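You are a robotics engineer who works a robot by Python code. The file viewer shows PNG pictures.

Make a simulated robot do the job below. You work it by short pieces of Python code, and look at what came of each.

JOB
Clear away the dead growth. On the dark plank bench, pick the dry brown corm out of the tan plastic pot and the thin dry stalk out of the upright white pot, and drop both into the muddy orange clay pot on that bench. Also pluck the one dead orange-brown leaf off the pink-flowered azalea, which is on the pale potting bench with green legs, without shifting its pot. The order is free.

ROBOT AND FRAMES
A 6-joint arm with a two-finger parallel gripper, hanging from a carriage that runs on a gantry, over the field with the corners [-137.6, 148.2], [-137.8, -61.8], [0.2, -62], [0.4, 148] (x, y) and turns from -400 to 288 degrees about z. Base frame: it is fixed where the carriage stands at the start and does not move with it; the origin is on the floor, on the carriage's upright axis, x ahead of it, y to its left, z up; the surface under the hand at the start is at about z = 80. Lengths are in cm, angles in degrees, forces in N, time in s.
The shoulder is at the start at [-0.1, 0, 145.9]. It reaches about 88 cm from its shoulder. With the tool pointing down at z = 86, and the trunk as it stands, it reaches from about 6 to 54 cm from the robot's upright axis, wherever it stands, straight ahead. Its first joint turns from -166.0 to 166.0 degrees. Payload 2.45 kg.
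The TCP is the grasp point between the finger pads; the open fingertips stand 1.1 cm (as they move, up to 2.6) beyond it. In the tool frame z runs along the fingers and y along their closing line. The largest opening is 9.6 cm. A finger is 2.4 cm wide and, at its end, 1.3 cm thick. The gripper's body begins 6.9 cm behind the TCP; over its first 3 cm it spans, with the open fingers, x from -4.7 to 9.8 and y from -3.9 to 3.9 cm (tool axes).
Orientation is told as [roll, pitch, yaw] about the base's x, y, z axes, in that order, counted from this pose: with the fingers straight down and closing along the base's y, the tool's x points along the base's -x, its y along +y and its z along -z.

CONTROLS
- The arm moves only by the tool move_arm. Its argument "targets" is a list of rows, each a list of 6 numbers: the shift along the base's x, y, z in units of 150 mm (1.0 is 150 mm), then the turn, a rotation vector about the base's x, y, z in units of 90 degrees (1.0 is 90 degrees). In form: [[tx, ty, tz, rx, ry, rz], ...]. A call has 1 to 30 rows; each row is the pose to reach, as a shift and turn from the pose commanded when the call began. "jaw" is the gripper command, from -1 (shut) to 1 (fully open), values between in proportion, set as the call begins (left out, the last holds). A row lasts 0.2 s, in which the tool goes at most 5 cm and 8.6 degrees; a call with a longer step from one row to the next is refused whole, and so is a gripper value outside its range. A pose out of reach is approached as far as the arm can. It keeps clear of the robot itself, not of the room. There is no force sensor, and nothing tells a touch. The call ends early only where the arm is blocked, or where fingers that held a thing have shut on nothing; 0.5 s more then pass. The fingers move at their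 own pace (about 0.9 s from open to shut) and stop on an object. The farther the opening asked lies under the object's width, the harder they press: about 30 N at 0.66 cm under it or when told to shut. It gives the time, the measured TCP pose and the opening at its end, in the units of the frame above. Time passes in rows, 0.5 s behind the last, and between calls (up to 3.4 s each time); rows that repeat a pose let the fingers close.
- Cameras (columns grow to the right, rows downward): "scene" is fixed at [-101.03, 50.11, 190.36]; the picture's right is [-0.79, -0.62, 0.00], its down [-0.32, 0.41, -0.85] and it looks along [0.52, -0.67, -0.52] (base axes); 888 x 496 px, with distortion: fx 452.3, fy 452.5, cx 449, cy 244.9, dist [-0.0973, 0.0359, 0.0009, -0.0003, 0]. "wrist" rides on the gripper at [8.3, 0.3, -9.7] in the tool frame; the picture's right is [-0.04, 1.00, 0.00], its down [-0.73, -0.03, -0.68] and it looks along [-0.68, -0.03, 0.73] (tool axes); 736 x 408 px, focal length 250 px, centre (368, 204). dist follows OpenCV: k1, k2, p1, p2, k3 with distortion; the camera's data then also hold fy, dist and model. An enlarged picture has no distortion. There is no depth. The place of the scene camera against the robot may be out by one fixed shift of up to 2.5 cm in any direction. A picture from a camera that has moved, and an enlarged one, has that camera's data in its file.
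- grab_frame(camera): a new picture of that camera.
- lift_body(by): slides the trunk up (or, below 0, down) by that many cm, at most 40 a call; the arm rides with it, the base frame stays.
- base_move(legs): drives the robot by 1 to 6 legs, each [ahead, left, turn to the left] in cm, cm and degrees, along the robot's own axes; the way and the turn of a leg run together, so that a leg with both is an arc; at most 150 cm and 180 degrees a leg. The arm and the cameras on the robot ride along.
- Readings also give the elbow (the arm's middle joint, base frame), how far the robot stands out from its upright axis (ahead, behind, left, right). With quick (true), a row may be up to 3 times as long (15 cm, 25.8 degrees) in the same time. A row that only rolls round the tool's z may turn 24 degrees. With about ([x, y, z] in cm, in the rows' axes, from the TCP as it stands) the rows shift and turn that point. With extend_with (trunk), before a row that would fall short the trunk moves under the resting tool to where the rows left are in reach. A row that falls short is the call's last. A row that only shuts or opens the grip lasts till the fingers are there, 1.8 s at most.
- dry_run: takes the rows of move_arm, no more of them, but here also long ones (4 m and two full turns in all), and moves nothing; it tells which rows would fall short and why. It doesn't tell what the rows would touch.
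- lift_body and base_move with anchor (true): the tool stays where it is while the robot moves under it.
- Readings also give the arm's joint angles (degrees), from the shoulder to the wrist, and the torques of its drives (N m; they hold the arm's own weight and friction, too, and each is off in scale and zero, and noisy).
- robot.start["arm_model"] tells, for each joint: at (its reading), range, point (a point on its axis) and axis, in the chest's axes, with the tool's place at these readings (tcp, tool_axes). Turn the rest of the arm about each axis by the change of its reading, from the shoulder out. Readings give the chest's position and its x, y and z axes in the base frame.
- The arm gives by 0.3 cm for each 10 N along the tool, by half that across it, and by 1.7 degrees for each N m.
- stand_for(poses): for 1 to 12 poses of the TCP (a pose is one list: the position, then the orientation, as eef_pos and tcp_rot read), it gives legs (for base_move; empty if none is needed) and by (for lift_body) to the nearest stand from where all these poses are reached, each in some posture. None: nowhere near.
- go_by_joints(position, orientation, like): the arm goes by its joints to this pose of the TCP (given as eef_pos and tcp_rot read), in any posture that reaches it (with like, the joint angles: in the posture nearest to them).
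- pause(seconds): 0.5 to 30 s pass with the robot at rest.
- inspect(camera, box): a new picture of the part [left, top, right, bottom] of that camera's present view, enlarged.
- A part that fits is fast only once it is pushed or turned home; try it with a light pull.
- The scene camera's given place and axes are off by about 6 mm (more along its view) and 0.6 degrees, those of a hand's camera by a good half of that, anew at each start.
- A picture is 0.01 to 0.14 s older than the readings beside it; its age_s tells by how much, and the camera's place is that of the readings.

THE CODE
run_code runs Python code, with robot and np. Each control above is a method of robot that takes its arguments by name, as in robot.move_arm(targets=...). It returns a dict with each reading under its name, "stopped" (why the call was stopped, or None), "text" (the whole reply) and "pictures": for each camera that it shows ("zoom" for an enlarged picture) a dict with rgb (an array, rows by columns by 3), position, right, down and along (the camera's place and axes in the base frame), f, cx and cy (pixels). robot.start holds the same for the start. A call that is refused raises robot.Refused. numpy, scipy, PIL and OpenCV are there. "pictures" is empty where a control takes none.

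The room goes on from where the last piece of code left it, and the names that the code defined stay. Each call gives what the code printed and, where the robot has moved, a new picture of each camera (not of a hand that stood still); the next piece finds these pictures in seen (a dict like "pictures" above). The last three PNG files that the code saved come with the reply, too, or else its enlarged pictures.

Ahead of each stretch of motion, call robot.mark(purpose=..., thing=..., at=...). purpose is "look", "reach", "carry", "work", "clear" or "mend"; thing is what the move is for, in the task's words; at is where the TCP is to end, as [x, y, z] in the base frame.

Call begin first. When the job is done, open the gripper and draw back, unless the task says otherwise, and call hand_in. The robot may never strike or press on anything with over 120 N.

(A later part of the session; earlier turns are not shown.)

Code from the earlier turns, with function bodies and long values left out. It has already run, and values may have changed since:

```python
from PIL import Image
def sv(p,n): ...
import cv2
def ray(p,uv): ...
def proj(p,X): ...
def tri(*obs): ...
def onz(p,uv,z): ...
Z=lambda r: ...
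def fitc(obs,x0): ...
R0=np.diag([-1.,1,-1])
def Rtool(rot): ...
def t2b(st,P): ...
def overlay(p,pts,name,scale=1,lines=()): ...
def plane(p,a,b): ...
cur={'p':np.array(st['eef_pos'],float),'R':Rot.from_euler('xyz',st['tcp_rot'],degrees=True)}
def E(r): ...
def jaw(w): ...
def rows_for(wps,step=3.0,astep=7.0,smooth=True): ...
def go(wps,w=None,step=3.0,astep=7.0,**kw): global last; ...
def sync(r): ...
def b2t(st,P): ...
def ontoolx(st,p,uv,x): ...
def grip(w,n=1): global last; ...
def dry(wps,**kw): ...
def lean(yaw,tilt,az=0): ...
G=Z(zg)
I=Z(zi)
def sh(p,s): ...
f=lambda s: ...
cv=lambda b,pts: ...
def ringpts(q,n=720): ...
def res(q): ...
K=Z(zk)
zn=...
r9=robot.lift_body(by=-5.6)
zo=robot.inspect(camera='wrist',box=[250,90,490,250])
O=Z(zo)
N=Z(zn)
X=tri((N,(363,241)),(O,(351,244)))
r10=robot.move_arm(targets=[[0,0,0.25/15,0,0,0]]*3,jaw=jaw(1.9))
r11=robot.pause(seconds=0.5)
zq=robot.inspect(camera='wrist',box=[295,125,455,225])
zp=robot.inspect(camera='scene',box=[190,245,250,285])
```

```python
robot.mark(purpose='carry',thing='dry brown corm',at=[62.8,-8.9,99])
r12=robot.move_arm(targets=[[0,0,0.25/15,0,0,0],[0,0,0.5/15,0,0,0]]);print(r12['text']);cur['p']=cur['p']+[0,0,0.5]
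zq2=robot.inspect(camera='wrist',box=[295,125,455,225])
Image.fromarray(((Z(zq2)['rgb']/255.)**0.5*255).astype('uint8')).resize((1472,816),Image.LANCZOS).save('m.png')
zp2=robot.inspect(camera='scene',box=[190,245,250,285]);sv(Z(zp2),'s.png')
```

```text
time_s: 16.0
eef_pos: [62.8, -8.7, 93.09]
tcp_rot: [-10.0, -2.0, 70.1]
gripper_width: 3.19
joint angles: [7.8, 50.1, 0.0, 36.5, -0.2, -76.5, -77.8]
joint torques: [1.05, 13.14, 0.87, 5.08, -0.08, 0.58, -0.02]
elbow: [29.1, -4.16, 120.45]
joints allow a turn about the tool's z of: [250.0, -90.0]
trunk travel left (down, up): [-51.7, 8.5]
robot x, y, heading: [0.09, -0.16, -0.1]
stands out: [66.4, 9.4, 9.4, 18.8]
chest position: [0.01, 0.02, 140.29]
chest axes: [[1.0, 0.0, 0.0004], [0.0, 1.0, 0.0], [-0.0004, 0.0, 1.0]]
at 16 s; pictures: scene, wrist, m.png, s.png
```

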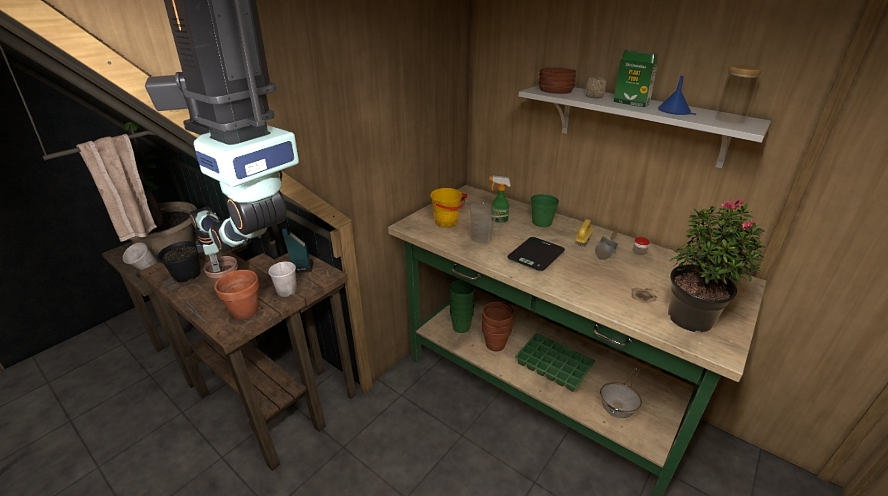

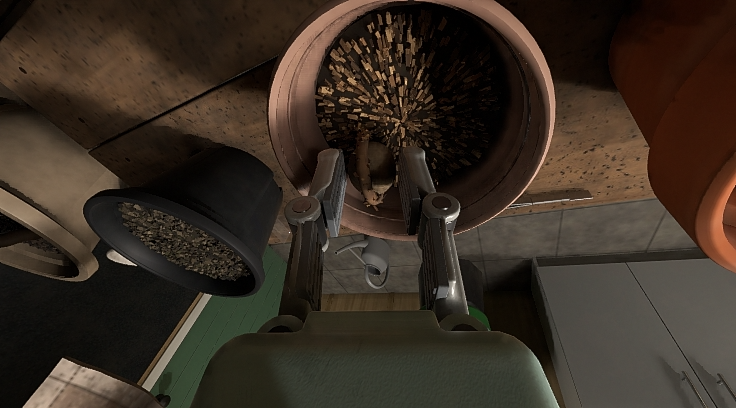

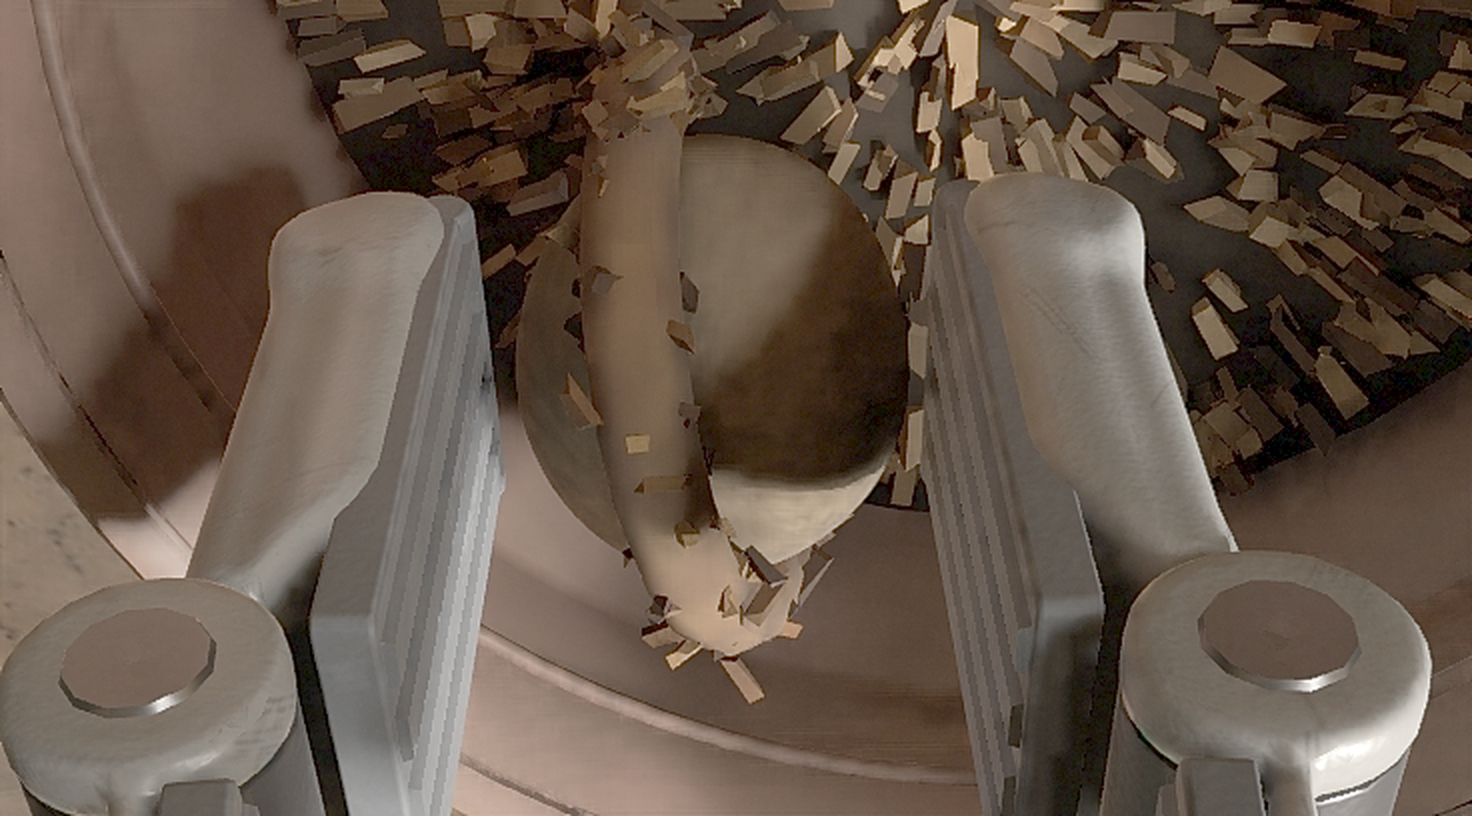

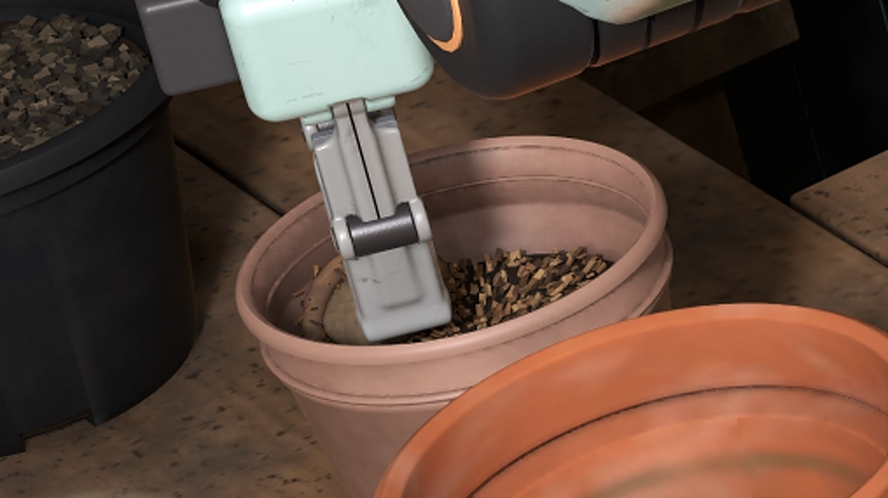

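```python
Q1=Z(zq);Q2=Z(zq2)
def ortho(p,z,c=(62.5,-9),half=4.5,n=720):
    xs=np.linspace(-half,half,n);X,Y=np.meshgrid(c[0]-xs,c[1]+xs)
    uv=proj(p,np.stack([X.ravel(),Y.ravel(),np.full(X.size,z)],1)).astype('float32').reshape(n,n,2)
    return ((cv2.remap(p['rgb'],uv[...,0],uv[...,1],cv2.INTER_CUBIC)/255.)**0.5*255).astype('uint8')
Image.fromarray(np.hstack([ortho(Q1,89),ortho(Q2,89)])).save('o.png')
Image.fromarray(np.hstack([ortho(N,89),ortho(O,89)])).save('o2.png')
sift=cv2.SIFT_create()
def match(a,b):
    g=lambda p:cv2.cvtColor(((p['rgb']/255.)**0.5*255).astype('uint8'),cv2.COLOR_RGB2GRAY)
    k1,d1=sift.detectAndCompute(g(a),None);k2,d2=sift.detectAndCompute(g(b),None)
    return [(k1[m.queryIdx].pt,k2[m.trainIdx].pt) for m,n in cv2.BFMatcher().knnMatch(d1,d2,k=2) if m.distance<0.7*n.distance]
P=[tri((N,a),(O,b)) for a,b in match(N,O)];P=np.array([x for x,e in P if e[0]<0.12])
rr=np.hypot(P[:,0]-61,P[:,1]+10.2)
for a in range(6):
    m=(rr>=a)&(rr<a+1)
    if m.any():print(a,m.sum(),np.percentile(P[m,2],[10,50,90]))
```

```text
0 25 [88.8  88.91 88.99]
1 51 [88.78 88.94 89.08]
2 37 [88.73 88.91 89.11]
3 24 [88.73 88.92 89.09]
4 22 [88.74 88.92 89.08]
5 3 [89.59 93.52 94.36]
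at 16 s; pictures: o.png, o2.png
```

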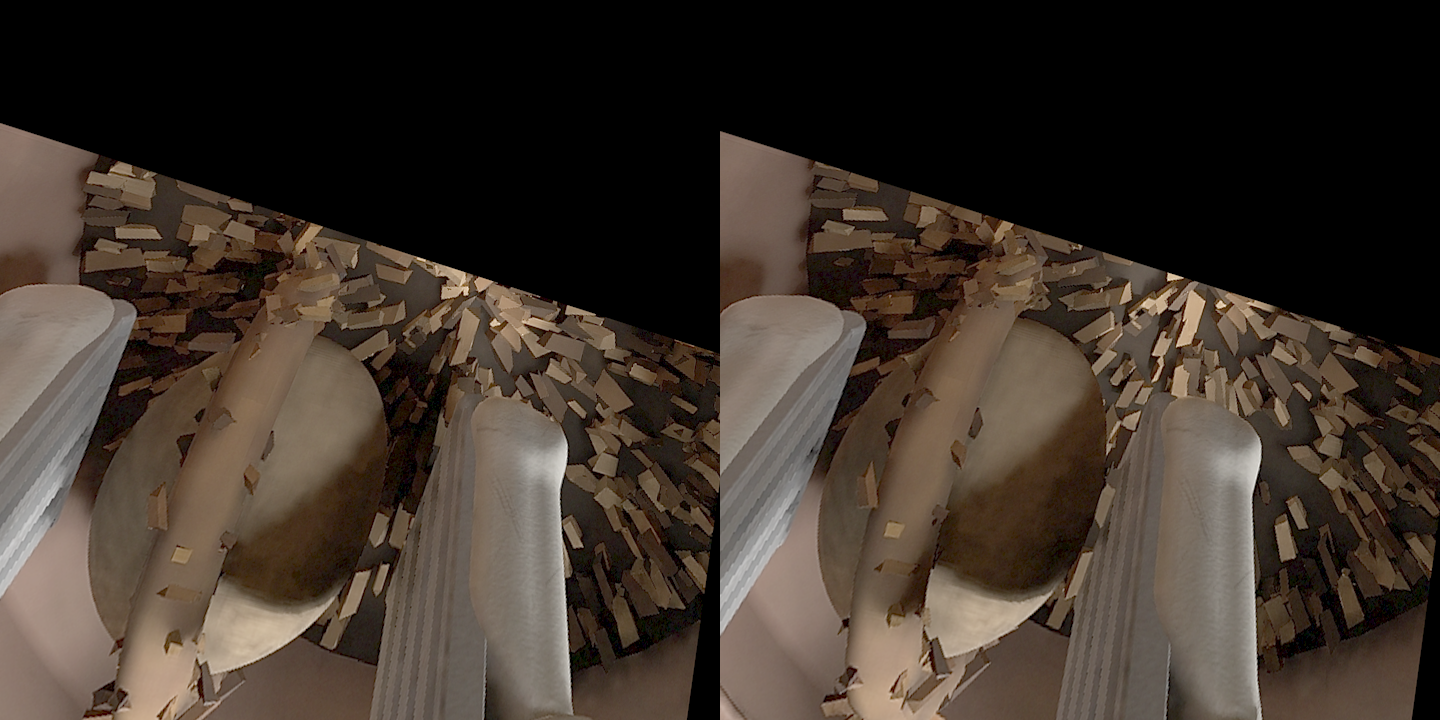

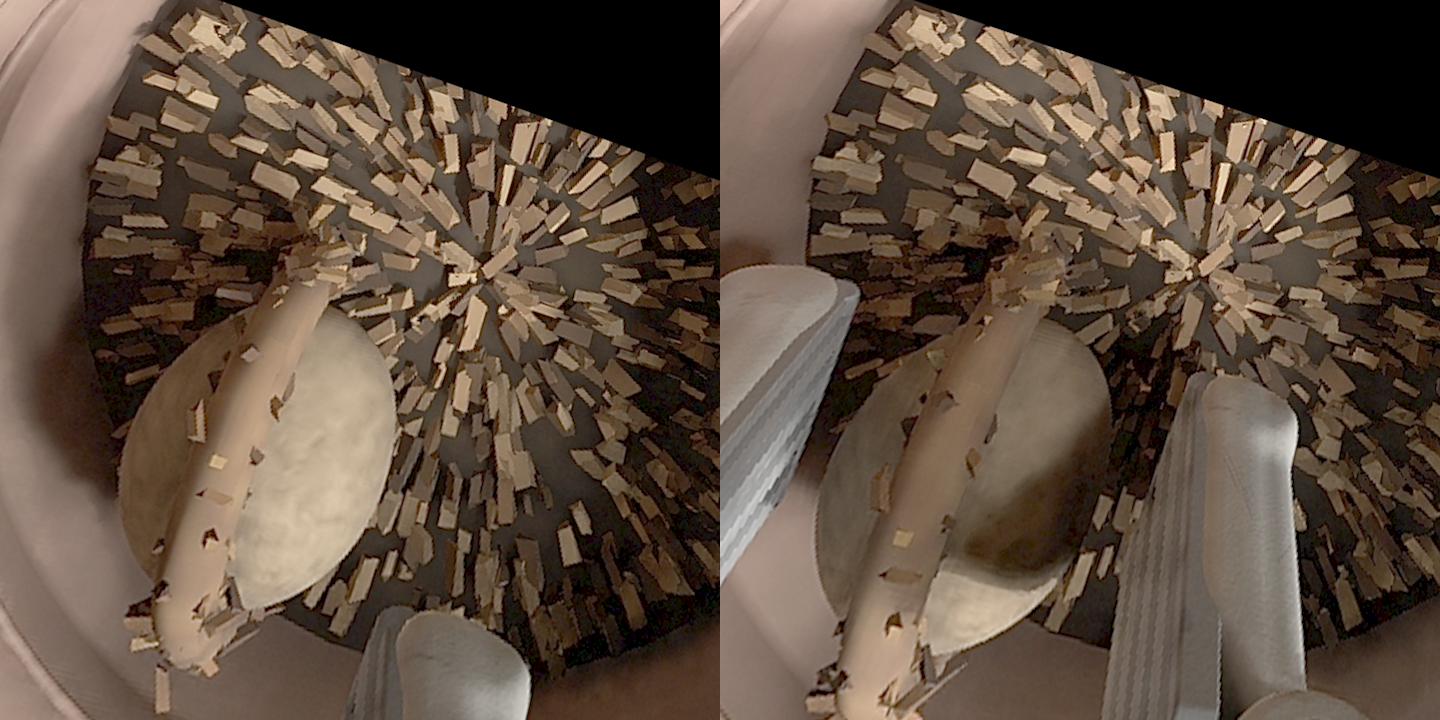

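```python
robot.mark(purpose='mend',thing='dry brown corm',at=[60.8,-9.9,92.5])
wps=[([60.8,-9.9,92.5],lean(76,5,-10))]
d=dry(wps,step=0.7)
if 'every row' in d['text']:
    r13=go(wps,w=3.9,step=0.7)
    def bright(r,n,g=0.55,s=2):
        p=Z(r);Image.fromarray(((p['rgb']/255.)**g*255).astype('uint8')).resize((p['rgb'].shape[1]*s,p['rgb'].shape[0]*s),Image.LANCZOS).save(n);return p
    Q3=bright(robot.inspect(camera='wrist',box=[250,90,490,250]),'m.png')
    S3=bright(robot.inspect(camera='scene',box=[190,245,250,285]),'s.png',0.8,1)
```

```text
every row is in reach
time_s: 17.3
eef_pos: [60.68, -9.75, 92.62]
tcp_rot: [-5.3, -0.6, 75.9]
gripper_width: 3.87
joint angles: [9.2, 49.9, 0.0, 36.3, 0.2, -80.9, -85.0]
joint torques: [0.86, 17.44, 0.92, 8.68, -0.06, 0.21, 0.06]
elbow: [28.89, -4.66, 120.21]
joints allow a turn about the tool's z of: [250.0, -80.0]
trunk travel left (down, up): [-51.7, 8.5]
robot x, y, heading: [0.09, -0.16, -0.1]
stands out: [64.6, 9.4, 9.4, 20.3]
chest position: [-0.01, 0.02, 140.29]
chest axes: [[1.0, 0.0, 0.0001], [0.0, 1.0, 0.0], [-0.0001, 0.0, 1.0]]
at 17 s; pictures: scene, wrist, m.png, s.png
```

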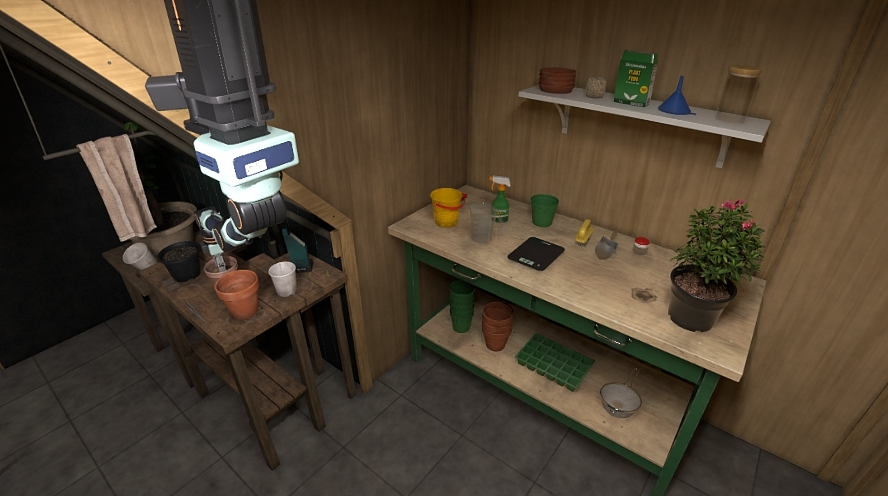

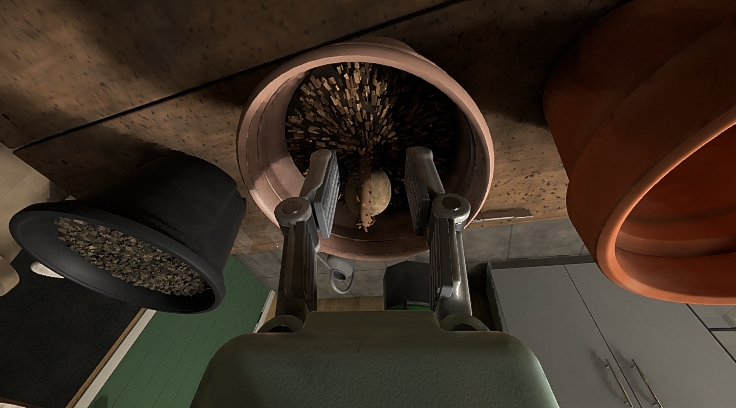

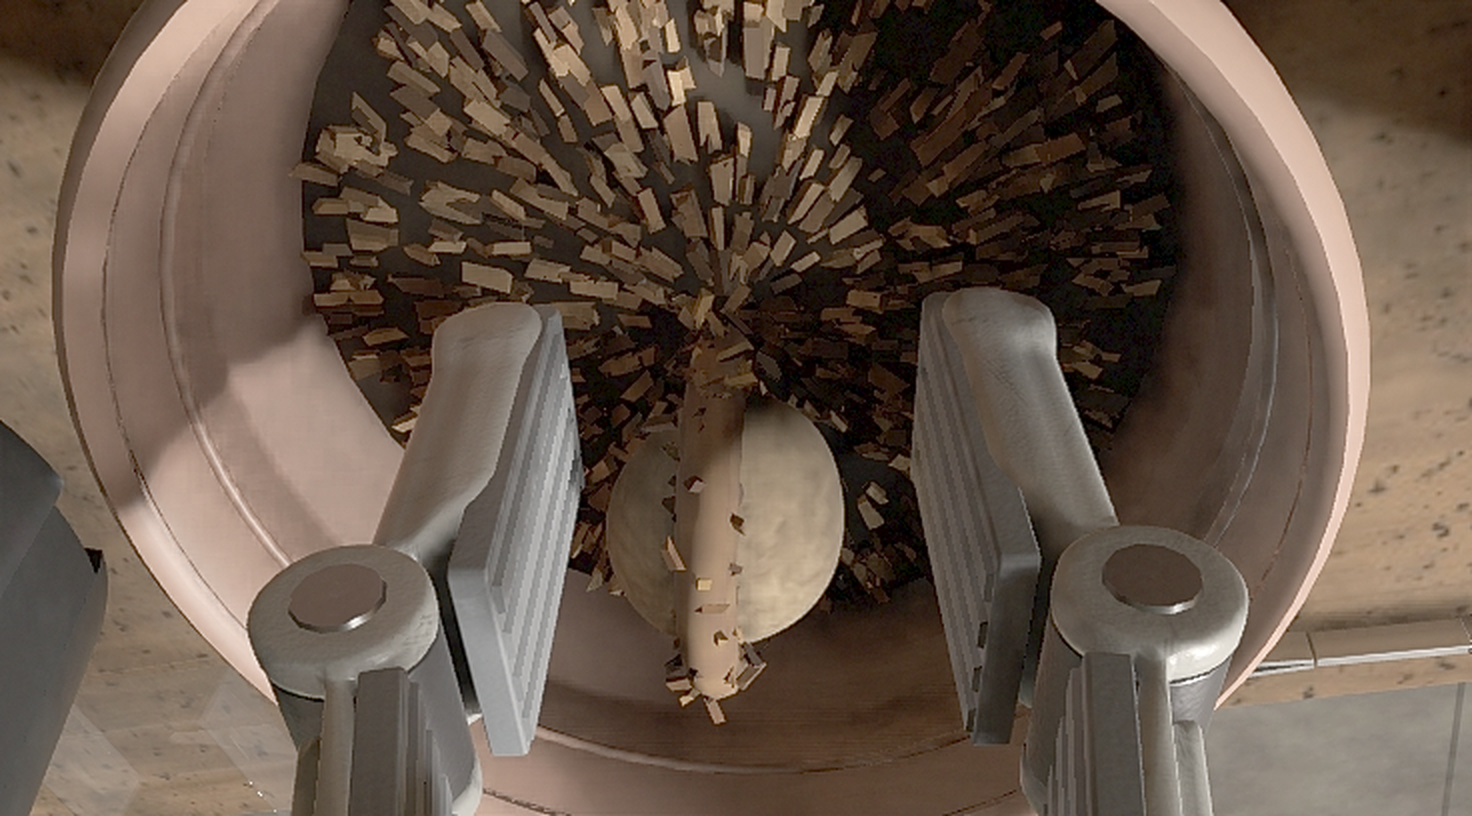

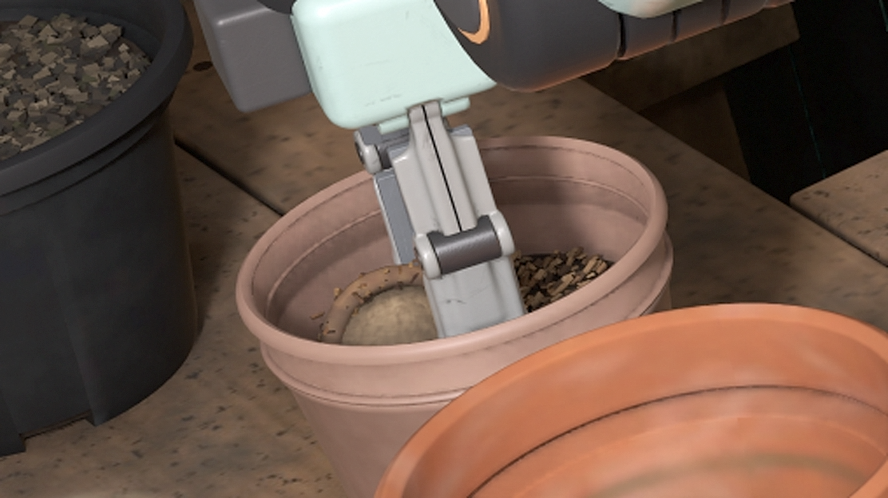

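```python
C=onz(Q3,(363,261),90.3);print(C,b2t(r13,C))
u=np.array([np.cos(np.radians(75)),np.sin(np.radians(75)),0])
Pg=C-0.5*u;Pg[2]=91.3;print(Pg)
T=E([0,0,75]).as_matrix()@R0
for sy in(-1,1):
    q=Pg+T@np.array([-1.2,sy*3.95,2.3]);print(q,np.hypot(q[0]-61,q[1]+10.15))
robot.mark(purpose='mend',thing='dry brown corm',at=[float(a) for a in Pg])
r14=robot.lift_body(by=-5,anchor=True);print(r14['text'])
```

```text
[61.47 -8.14 90.3 ] [[-1.73 -0.15  2.36]]
[61.34 -8.63 91.3 ]
[65.46 -8.49 89.  ] 4.761026395516507
[57.83 -6.44 89.  ] 4.876357686997039
time_s: 18.8
eef_pos: [60.72, -9.73, 92.65]
tcp_rot: [-5.2, -0.6, 75.9]
gripper_width: 3.87
joint angles: [9.2, 48.6, 0.0, 48.6, 0.1, -91.9, -85.0]
joint torques: [0.5, 17.63, 1.48, 8.86, 0.01, 0.53, 0.11]
elbow: [28.33, -4.63, 114.84]
trunk travel left (down, up): [-46.7, 13.5]
robot x, y, heading: [0.09, -0.16, -0.1]
stands out: [64.6, 9.4, 9.4, 20.3]
chest position: [-0.04, 0.01, 135.16]
chest axes: [[1.0, 0.0, 0.0], [0.0, 1.0, 0.0], [0.0, 0.0, 1.0]]
at 19 s; pictures: scene, wrist
```

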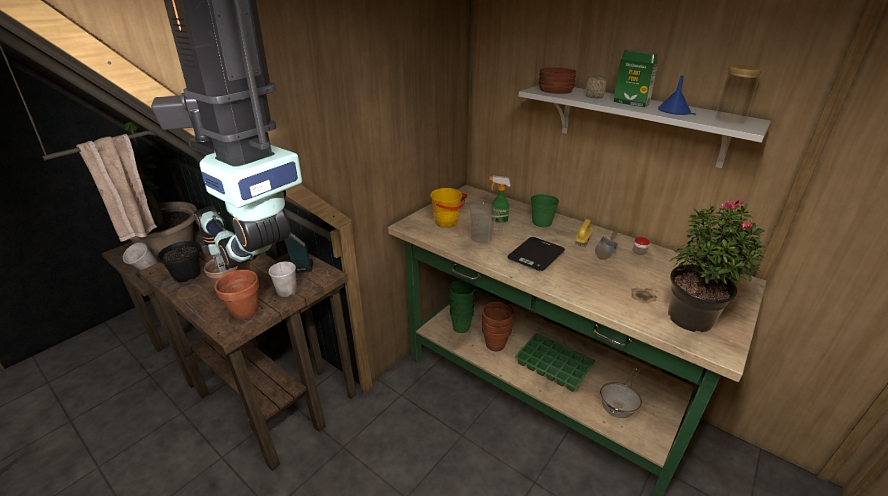

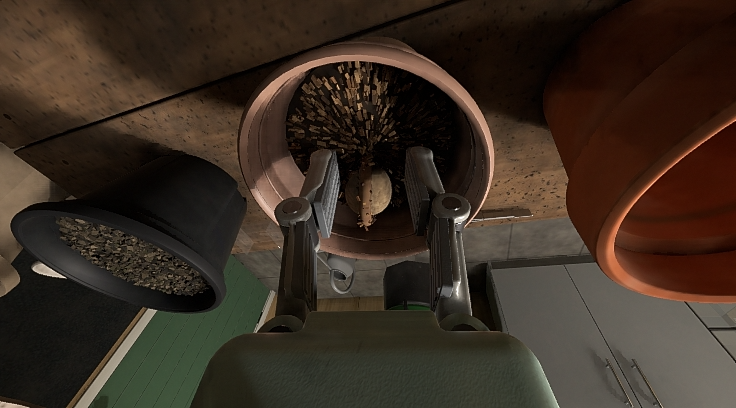

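```python
wps=[([Pg[0]+0.0,Pg[1]-0.1,92.2],[0,0,75]),([Pg[0]+0.1,Pg[1]-0.1,91.25],[0,0,75])]
d=dry(wps,step=0.8)
if 'every row' in d['text']:
    r15=go(wps,w=5.3,step=0.8)
    Q4=bright(robot.inspect(camera='wrist',box=[250,90,490,250]),'m.png')
```

```text
every row is in reach
time_s: 20.0
eef_pos: [61.24, -8.49, 91.48]
tcp_rot: [-0.2, 0.0, 74.8]
gripper_width: 5.29
joint angles: [7.9, 58.0, 0.0, 27.5, 0.0, -85.4, -82.7]
joint torques: [0.46, 17.87, 0.77, 8.56, 0.01, 0.16, -0.1]
elbow: [31.29, -4.37, 119.53]
joints allow a turn about the tool's z of: [250.0, -90.0]
trunk travel left (down, up): [-46.7, 13.5]
robot x, y, heading: [0.09, -0.16, -0.1]
stands out: [66.1, 9.4, 9.4, 19.1]
chest position: [-0.04, 0.01, 135.17]
chest axes: [[1.0, 0.0, 0.0], [0.0, 1.0, 0.0], [0.0, 0.0, 1.0]]
at 20 s; pictures: scene, wrist, m.png
```

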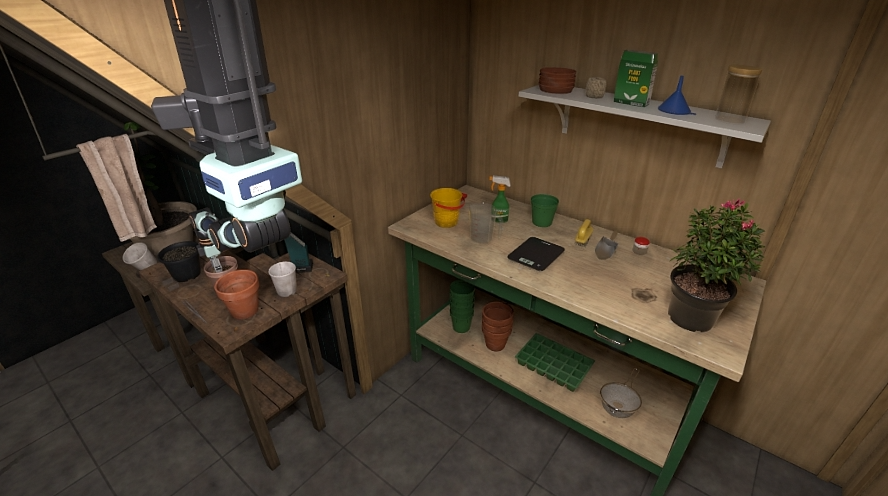

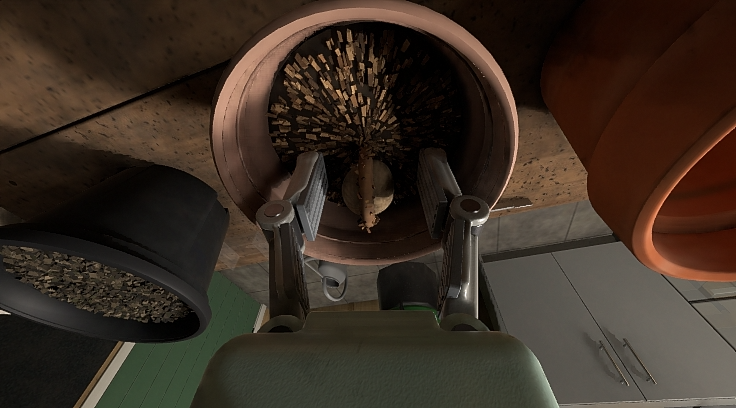

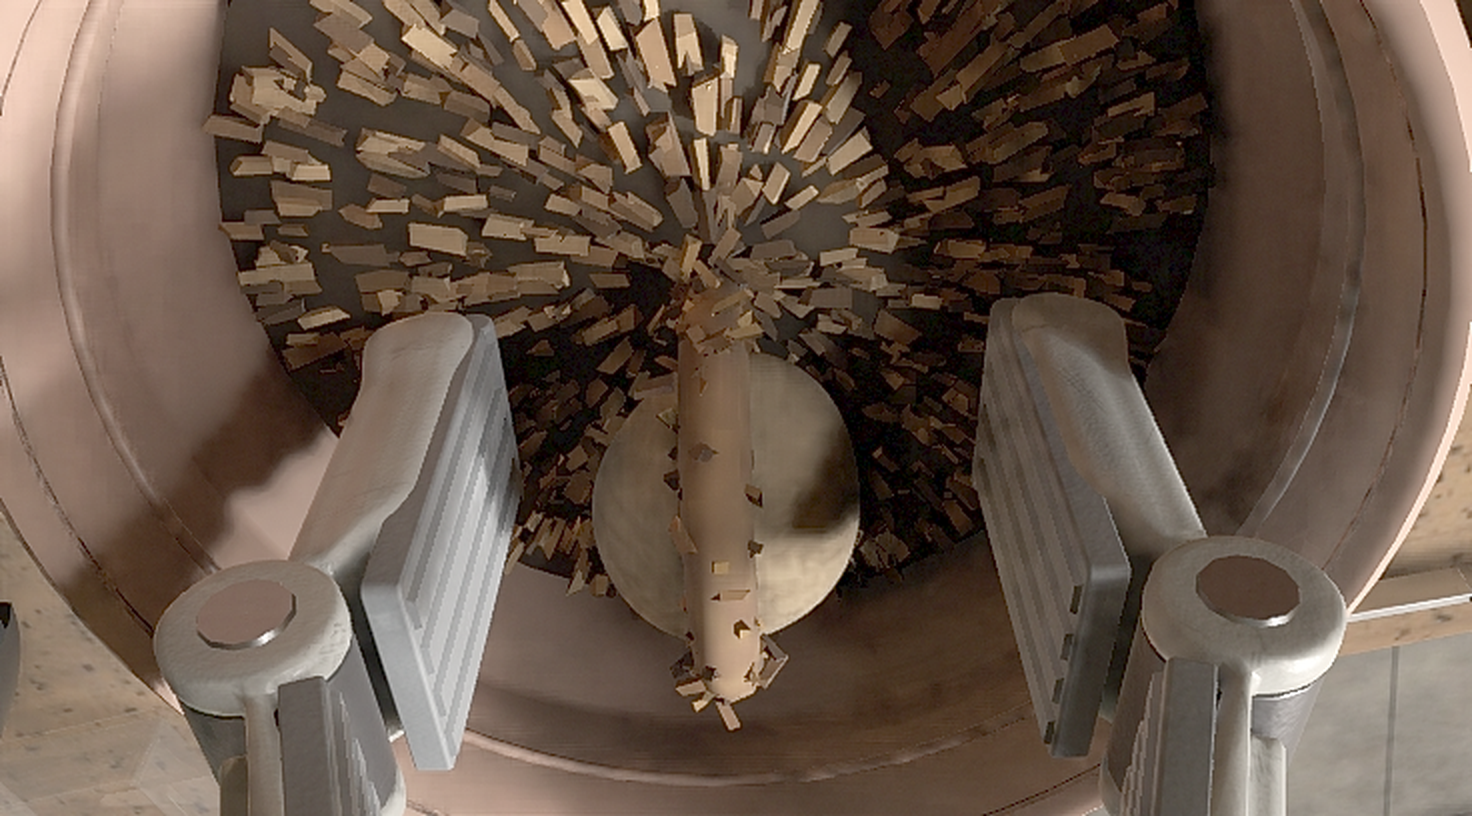

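```python
r16=grip(2.0)
Q5=bright(robot.inspect(camera='wrist',box=[250,90,490,250]),'m.png')
```

```text
time_s: 20.8
eef_pos: [61.25, -8.49, 91.49]
tcp_rot: [-0.2, 0.0, 74.8]
gripper_width: 4.15
joint angles: [7.9, 57.9, 0.0, 27.6, 0.0, -85.4, -82.7]
joint torques: [0.33, 17.85, 0.85, 8.3, 0.0, 0.13, -0.01]
elbow: [31.29, -4.37, 119.53]
joints allow a turn about the tool's z of: [250.0, -90.0]
trunk travel left (down, up): [-46.7, 13.5]
robot x, y, heading: [0.09, -0.16, -0.1]
stands out: [65.6, 9.4, 9.4, 19.1]
chest position: [-0.05, 0.01, 135.17]
chest axes: [[1.0, 0.0, 0.0], [0.0, 1.0, 0.0], [0.0, 0.0, 1.0]]
at 21 s; pictures: scene, wrist, m.png
```

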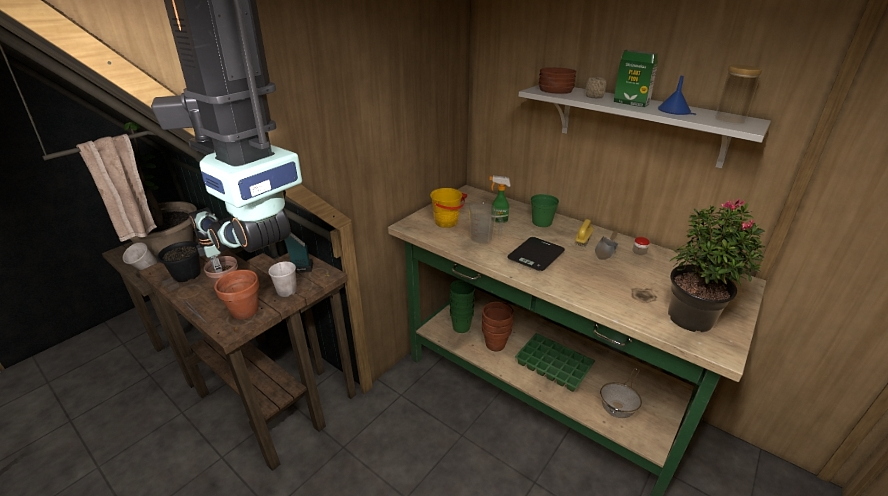

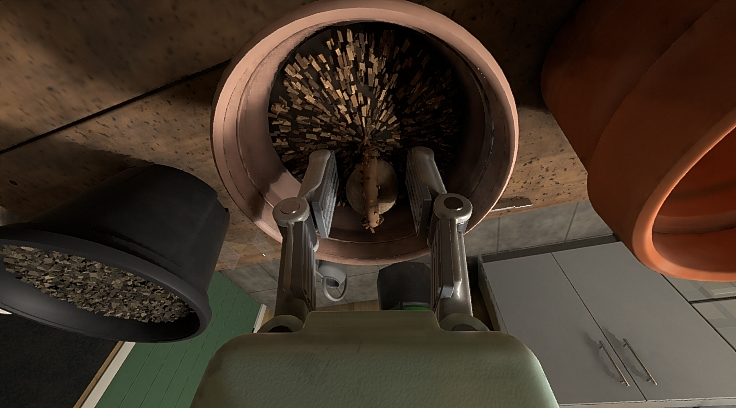

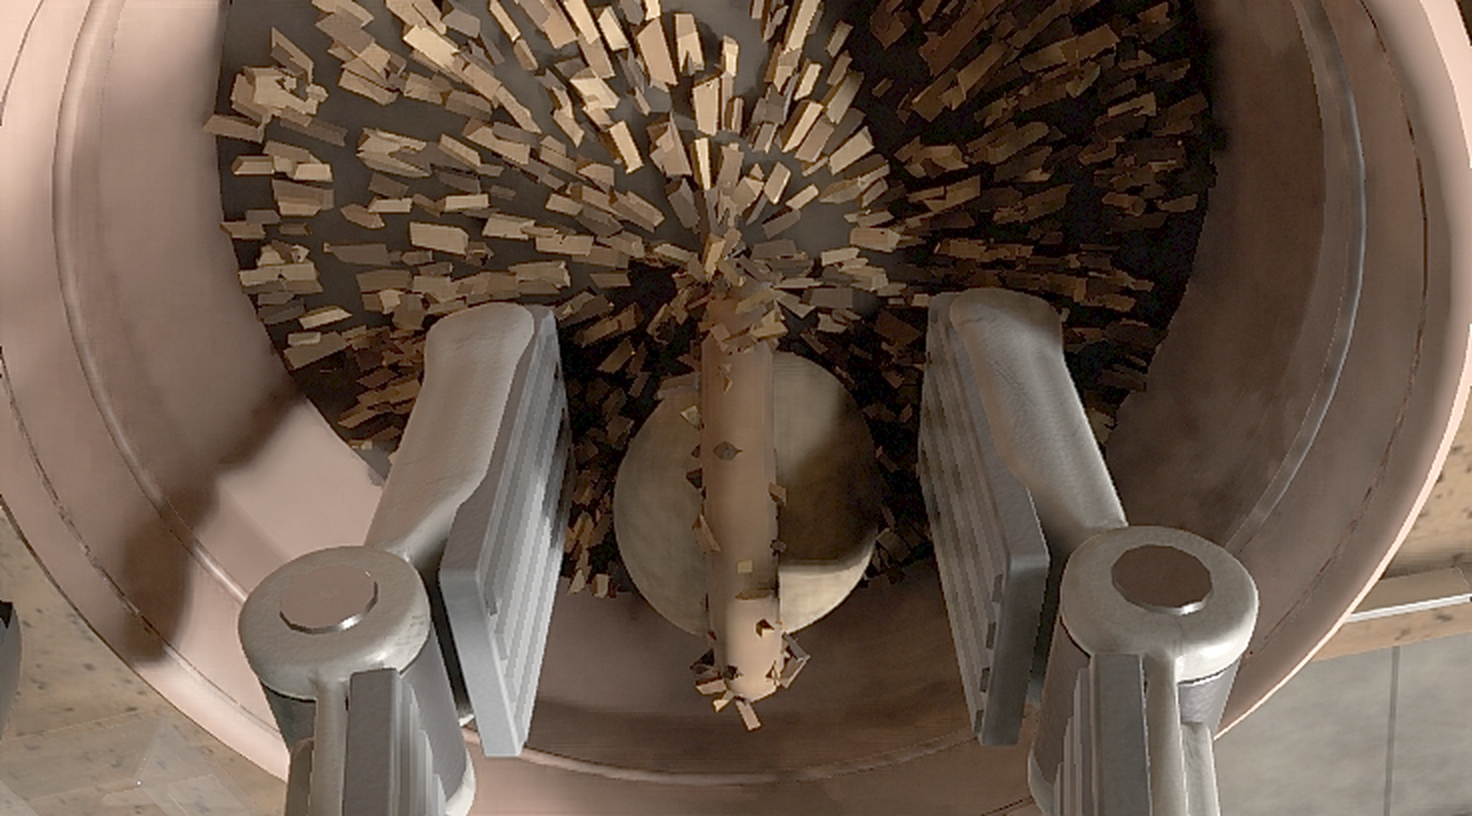

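```python
robot.mark(purpose='carry',thing='dry brown corm',at=[43.0,-7.1,91.0])
r17=robot.lift_body(by=8.5);print(r17['text']);cur['p']=cur['p']+[0,0,8.5]
Q6=bright(robot.inspect(camera='wrist',box=[250,90,490,250]),'m.png',0.6,1)
S6=bright(robot.inspect(camera='scene',box=[180,225,280,295]),'s.png',0.8,1)
```

```text
time_s: 22.4
eef_pos: [61.34, -8.48, 99.95]
tcp_rot: [-0.2, 0.0, 74.8]
gripper_width: 4.15
joint angles: [8.0, 58.1, 0.0, 27.1, 0.0, -85.1, -82.8]
joint torques: [0.81, 18.52, 0.67, 8.68, -0.03, 0.0, 0.0]
elbow: [31.66, -4.48, 127.88]
trunk travel left (down, up): [-55.2, 5.0]
robot x, y, heading: [0.09, -0.16, -0.1]
stands out: [65.6, 9.4, 9.4, 19.2]
chest position: [-0.17, -0.09, 143.84]
chest axes: [[1.0, 0.0, 0.0], [0.0, 1.0, 0.0], [0.0, 0.0, 1.0]]
at 22 s; pictures: scene, wrist, m.png, s.png
```

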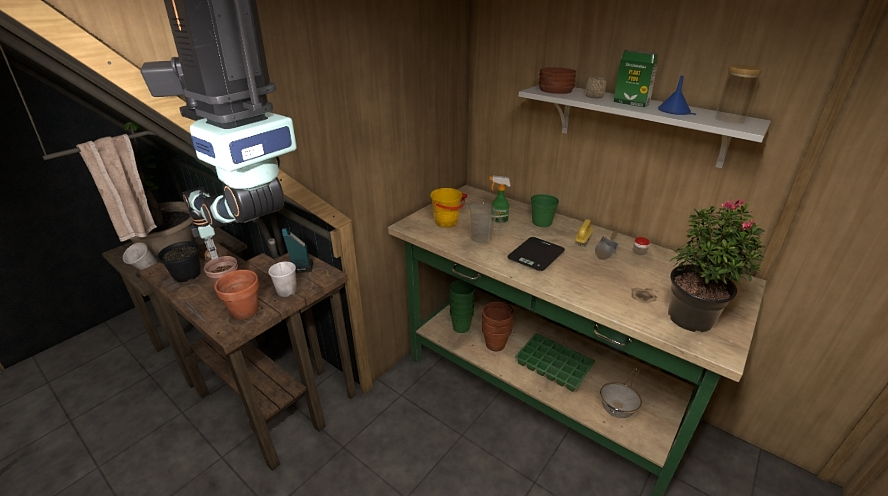

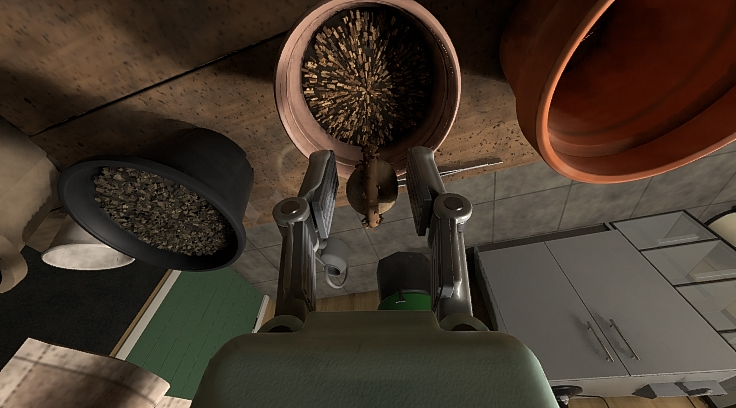

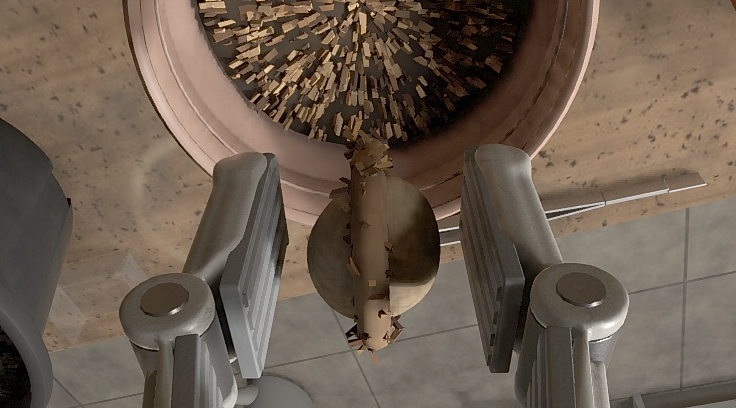

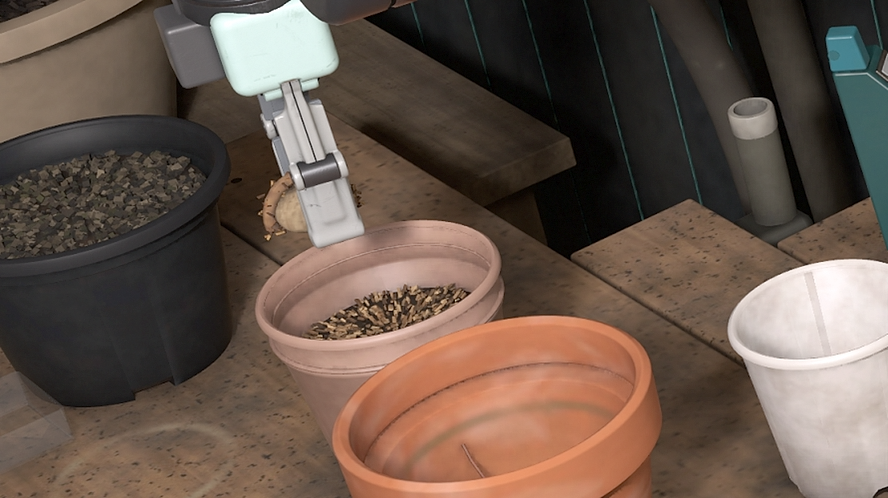

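```python
robot.mark(purpose='carry',thing='dry brown corm',at=[42.8,-7.3,92.3])
wps=[([46,-7.5,99.5],lean(75,5,-10)),([43.2,-7.3,97.5],lean(75,5,-10)),([42.8,-7.3,92.3],lean(75,3,-10))]
d=dry(wps)
if 'every row' in d['text']:
    r18=go(wps)
    if r18['gripper_width']>3.5 and not r18['stopped'] and abs(r18['eef_pos'][2]-92.3)<1:
        robot.mark(purpose='clear',thing='dry brown corm',at=[42.8,-7.3,92.3])
        r19=grip(5.6)
        Q7=bright(robot.inspect(camera='wrist',box=[200,10,540,230]),'m.png',0.5,1)
```

```text
every row is in reach
time_s: 24.8
eef_pos: [42.68, -7.11, 92.69]
tcp_rot: [-3.1, -0.3, 74.9]
gripper_width: 4.15
joint angles: [9.4, 13.6, 0.0, 91.8, 0.0, -102.2, -84.3]
joint torques: [0.07, 9.57, 0.72, 8.93, -0.16, 0.35, 0.15]
elbow: [11.53, -2.02, 110.1]
joints allow a turn about the tool's z of: [250.0, -80.0]
trunk travel left (down, up): [-55.2, 5.0]
robot x, y, heading: [0.09, -0.16, -0.1]
stands out: [46.7, 9.4, 9.4, 17.6]
chest position: [-0.18, -0.09, 143.84]
chest axes: [[1.0, 0.0, 0.0], [0.0, 1.0, 0.0], [0.0, 0.0, 1.0]]
time_s: 25.6
eef_pos: [42.68, -7.11, 92.7]
tcp_rot: [-3.1, -0.3, 74.9]
gripper_width: 5.59
joint angles: [9.4, 13.5, 0.0, 91.8, 0.0, -102.2, -84.3]
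joint torques: [-0.07, 9.91, 1.32, 8.72, -0.1, 0.24, -0.06]
elbow: [11.52, -1.92, 110.27]
joints allow a turn about the tool's z of: [250.0, -80.0]
trunk travel left (down, up): [-55.2, 5.0]
robot x, y, heading: [0.09, -0.16, -0.1]
stands out: [47.5, 9.4, 9.4, 17.6]
chest position: [-0.18, -0.09, 143.84]
chest axes: [[1.0, 0.0, 0.0], [0.0, 1.0, 0.0], [0.0, 0.0, 1.0]]
at 26 s; pictures: scene, wrist, m.png
```

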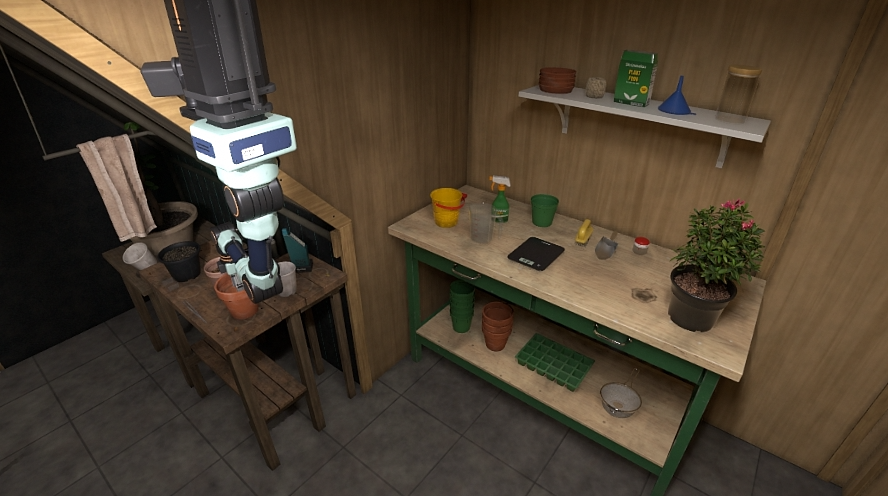

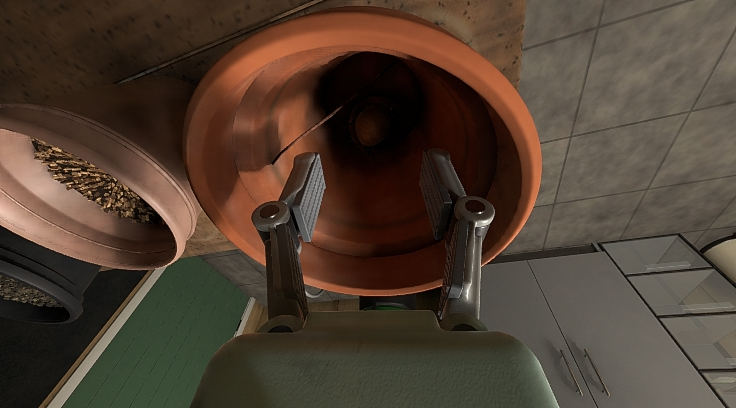

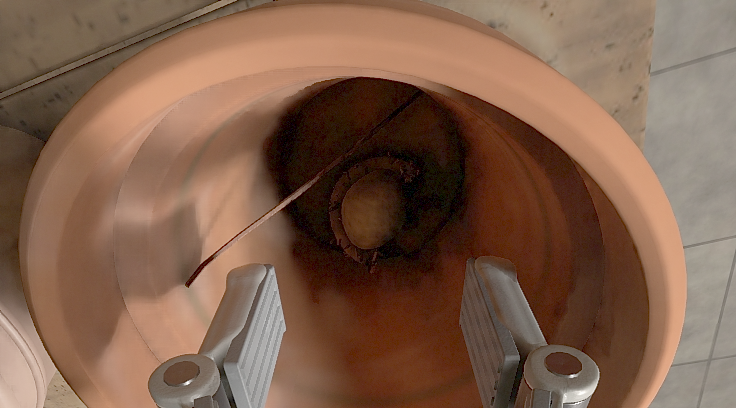

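```python
SA=bright(robot.inspect(camera='scene',box=[685,250,765,300]),'a.png',0.8,1)
SB=bright(robot.inspect(camera='scene',box=[370,200,480,380]),'b.png',0.7,1)
SCc=bright(robot.inspect(camera='scene',box=[650,190,790,340]),'c.png',0.8,2)
```

```text
at 26 s; pictures: a.png, b.png, c.png
```

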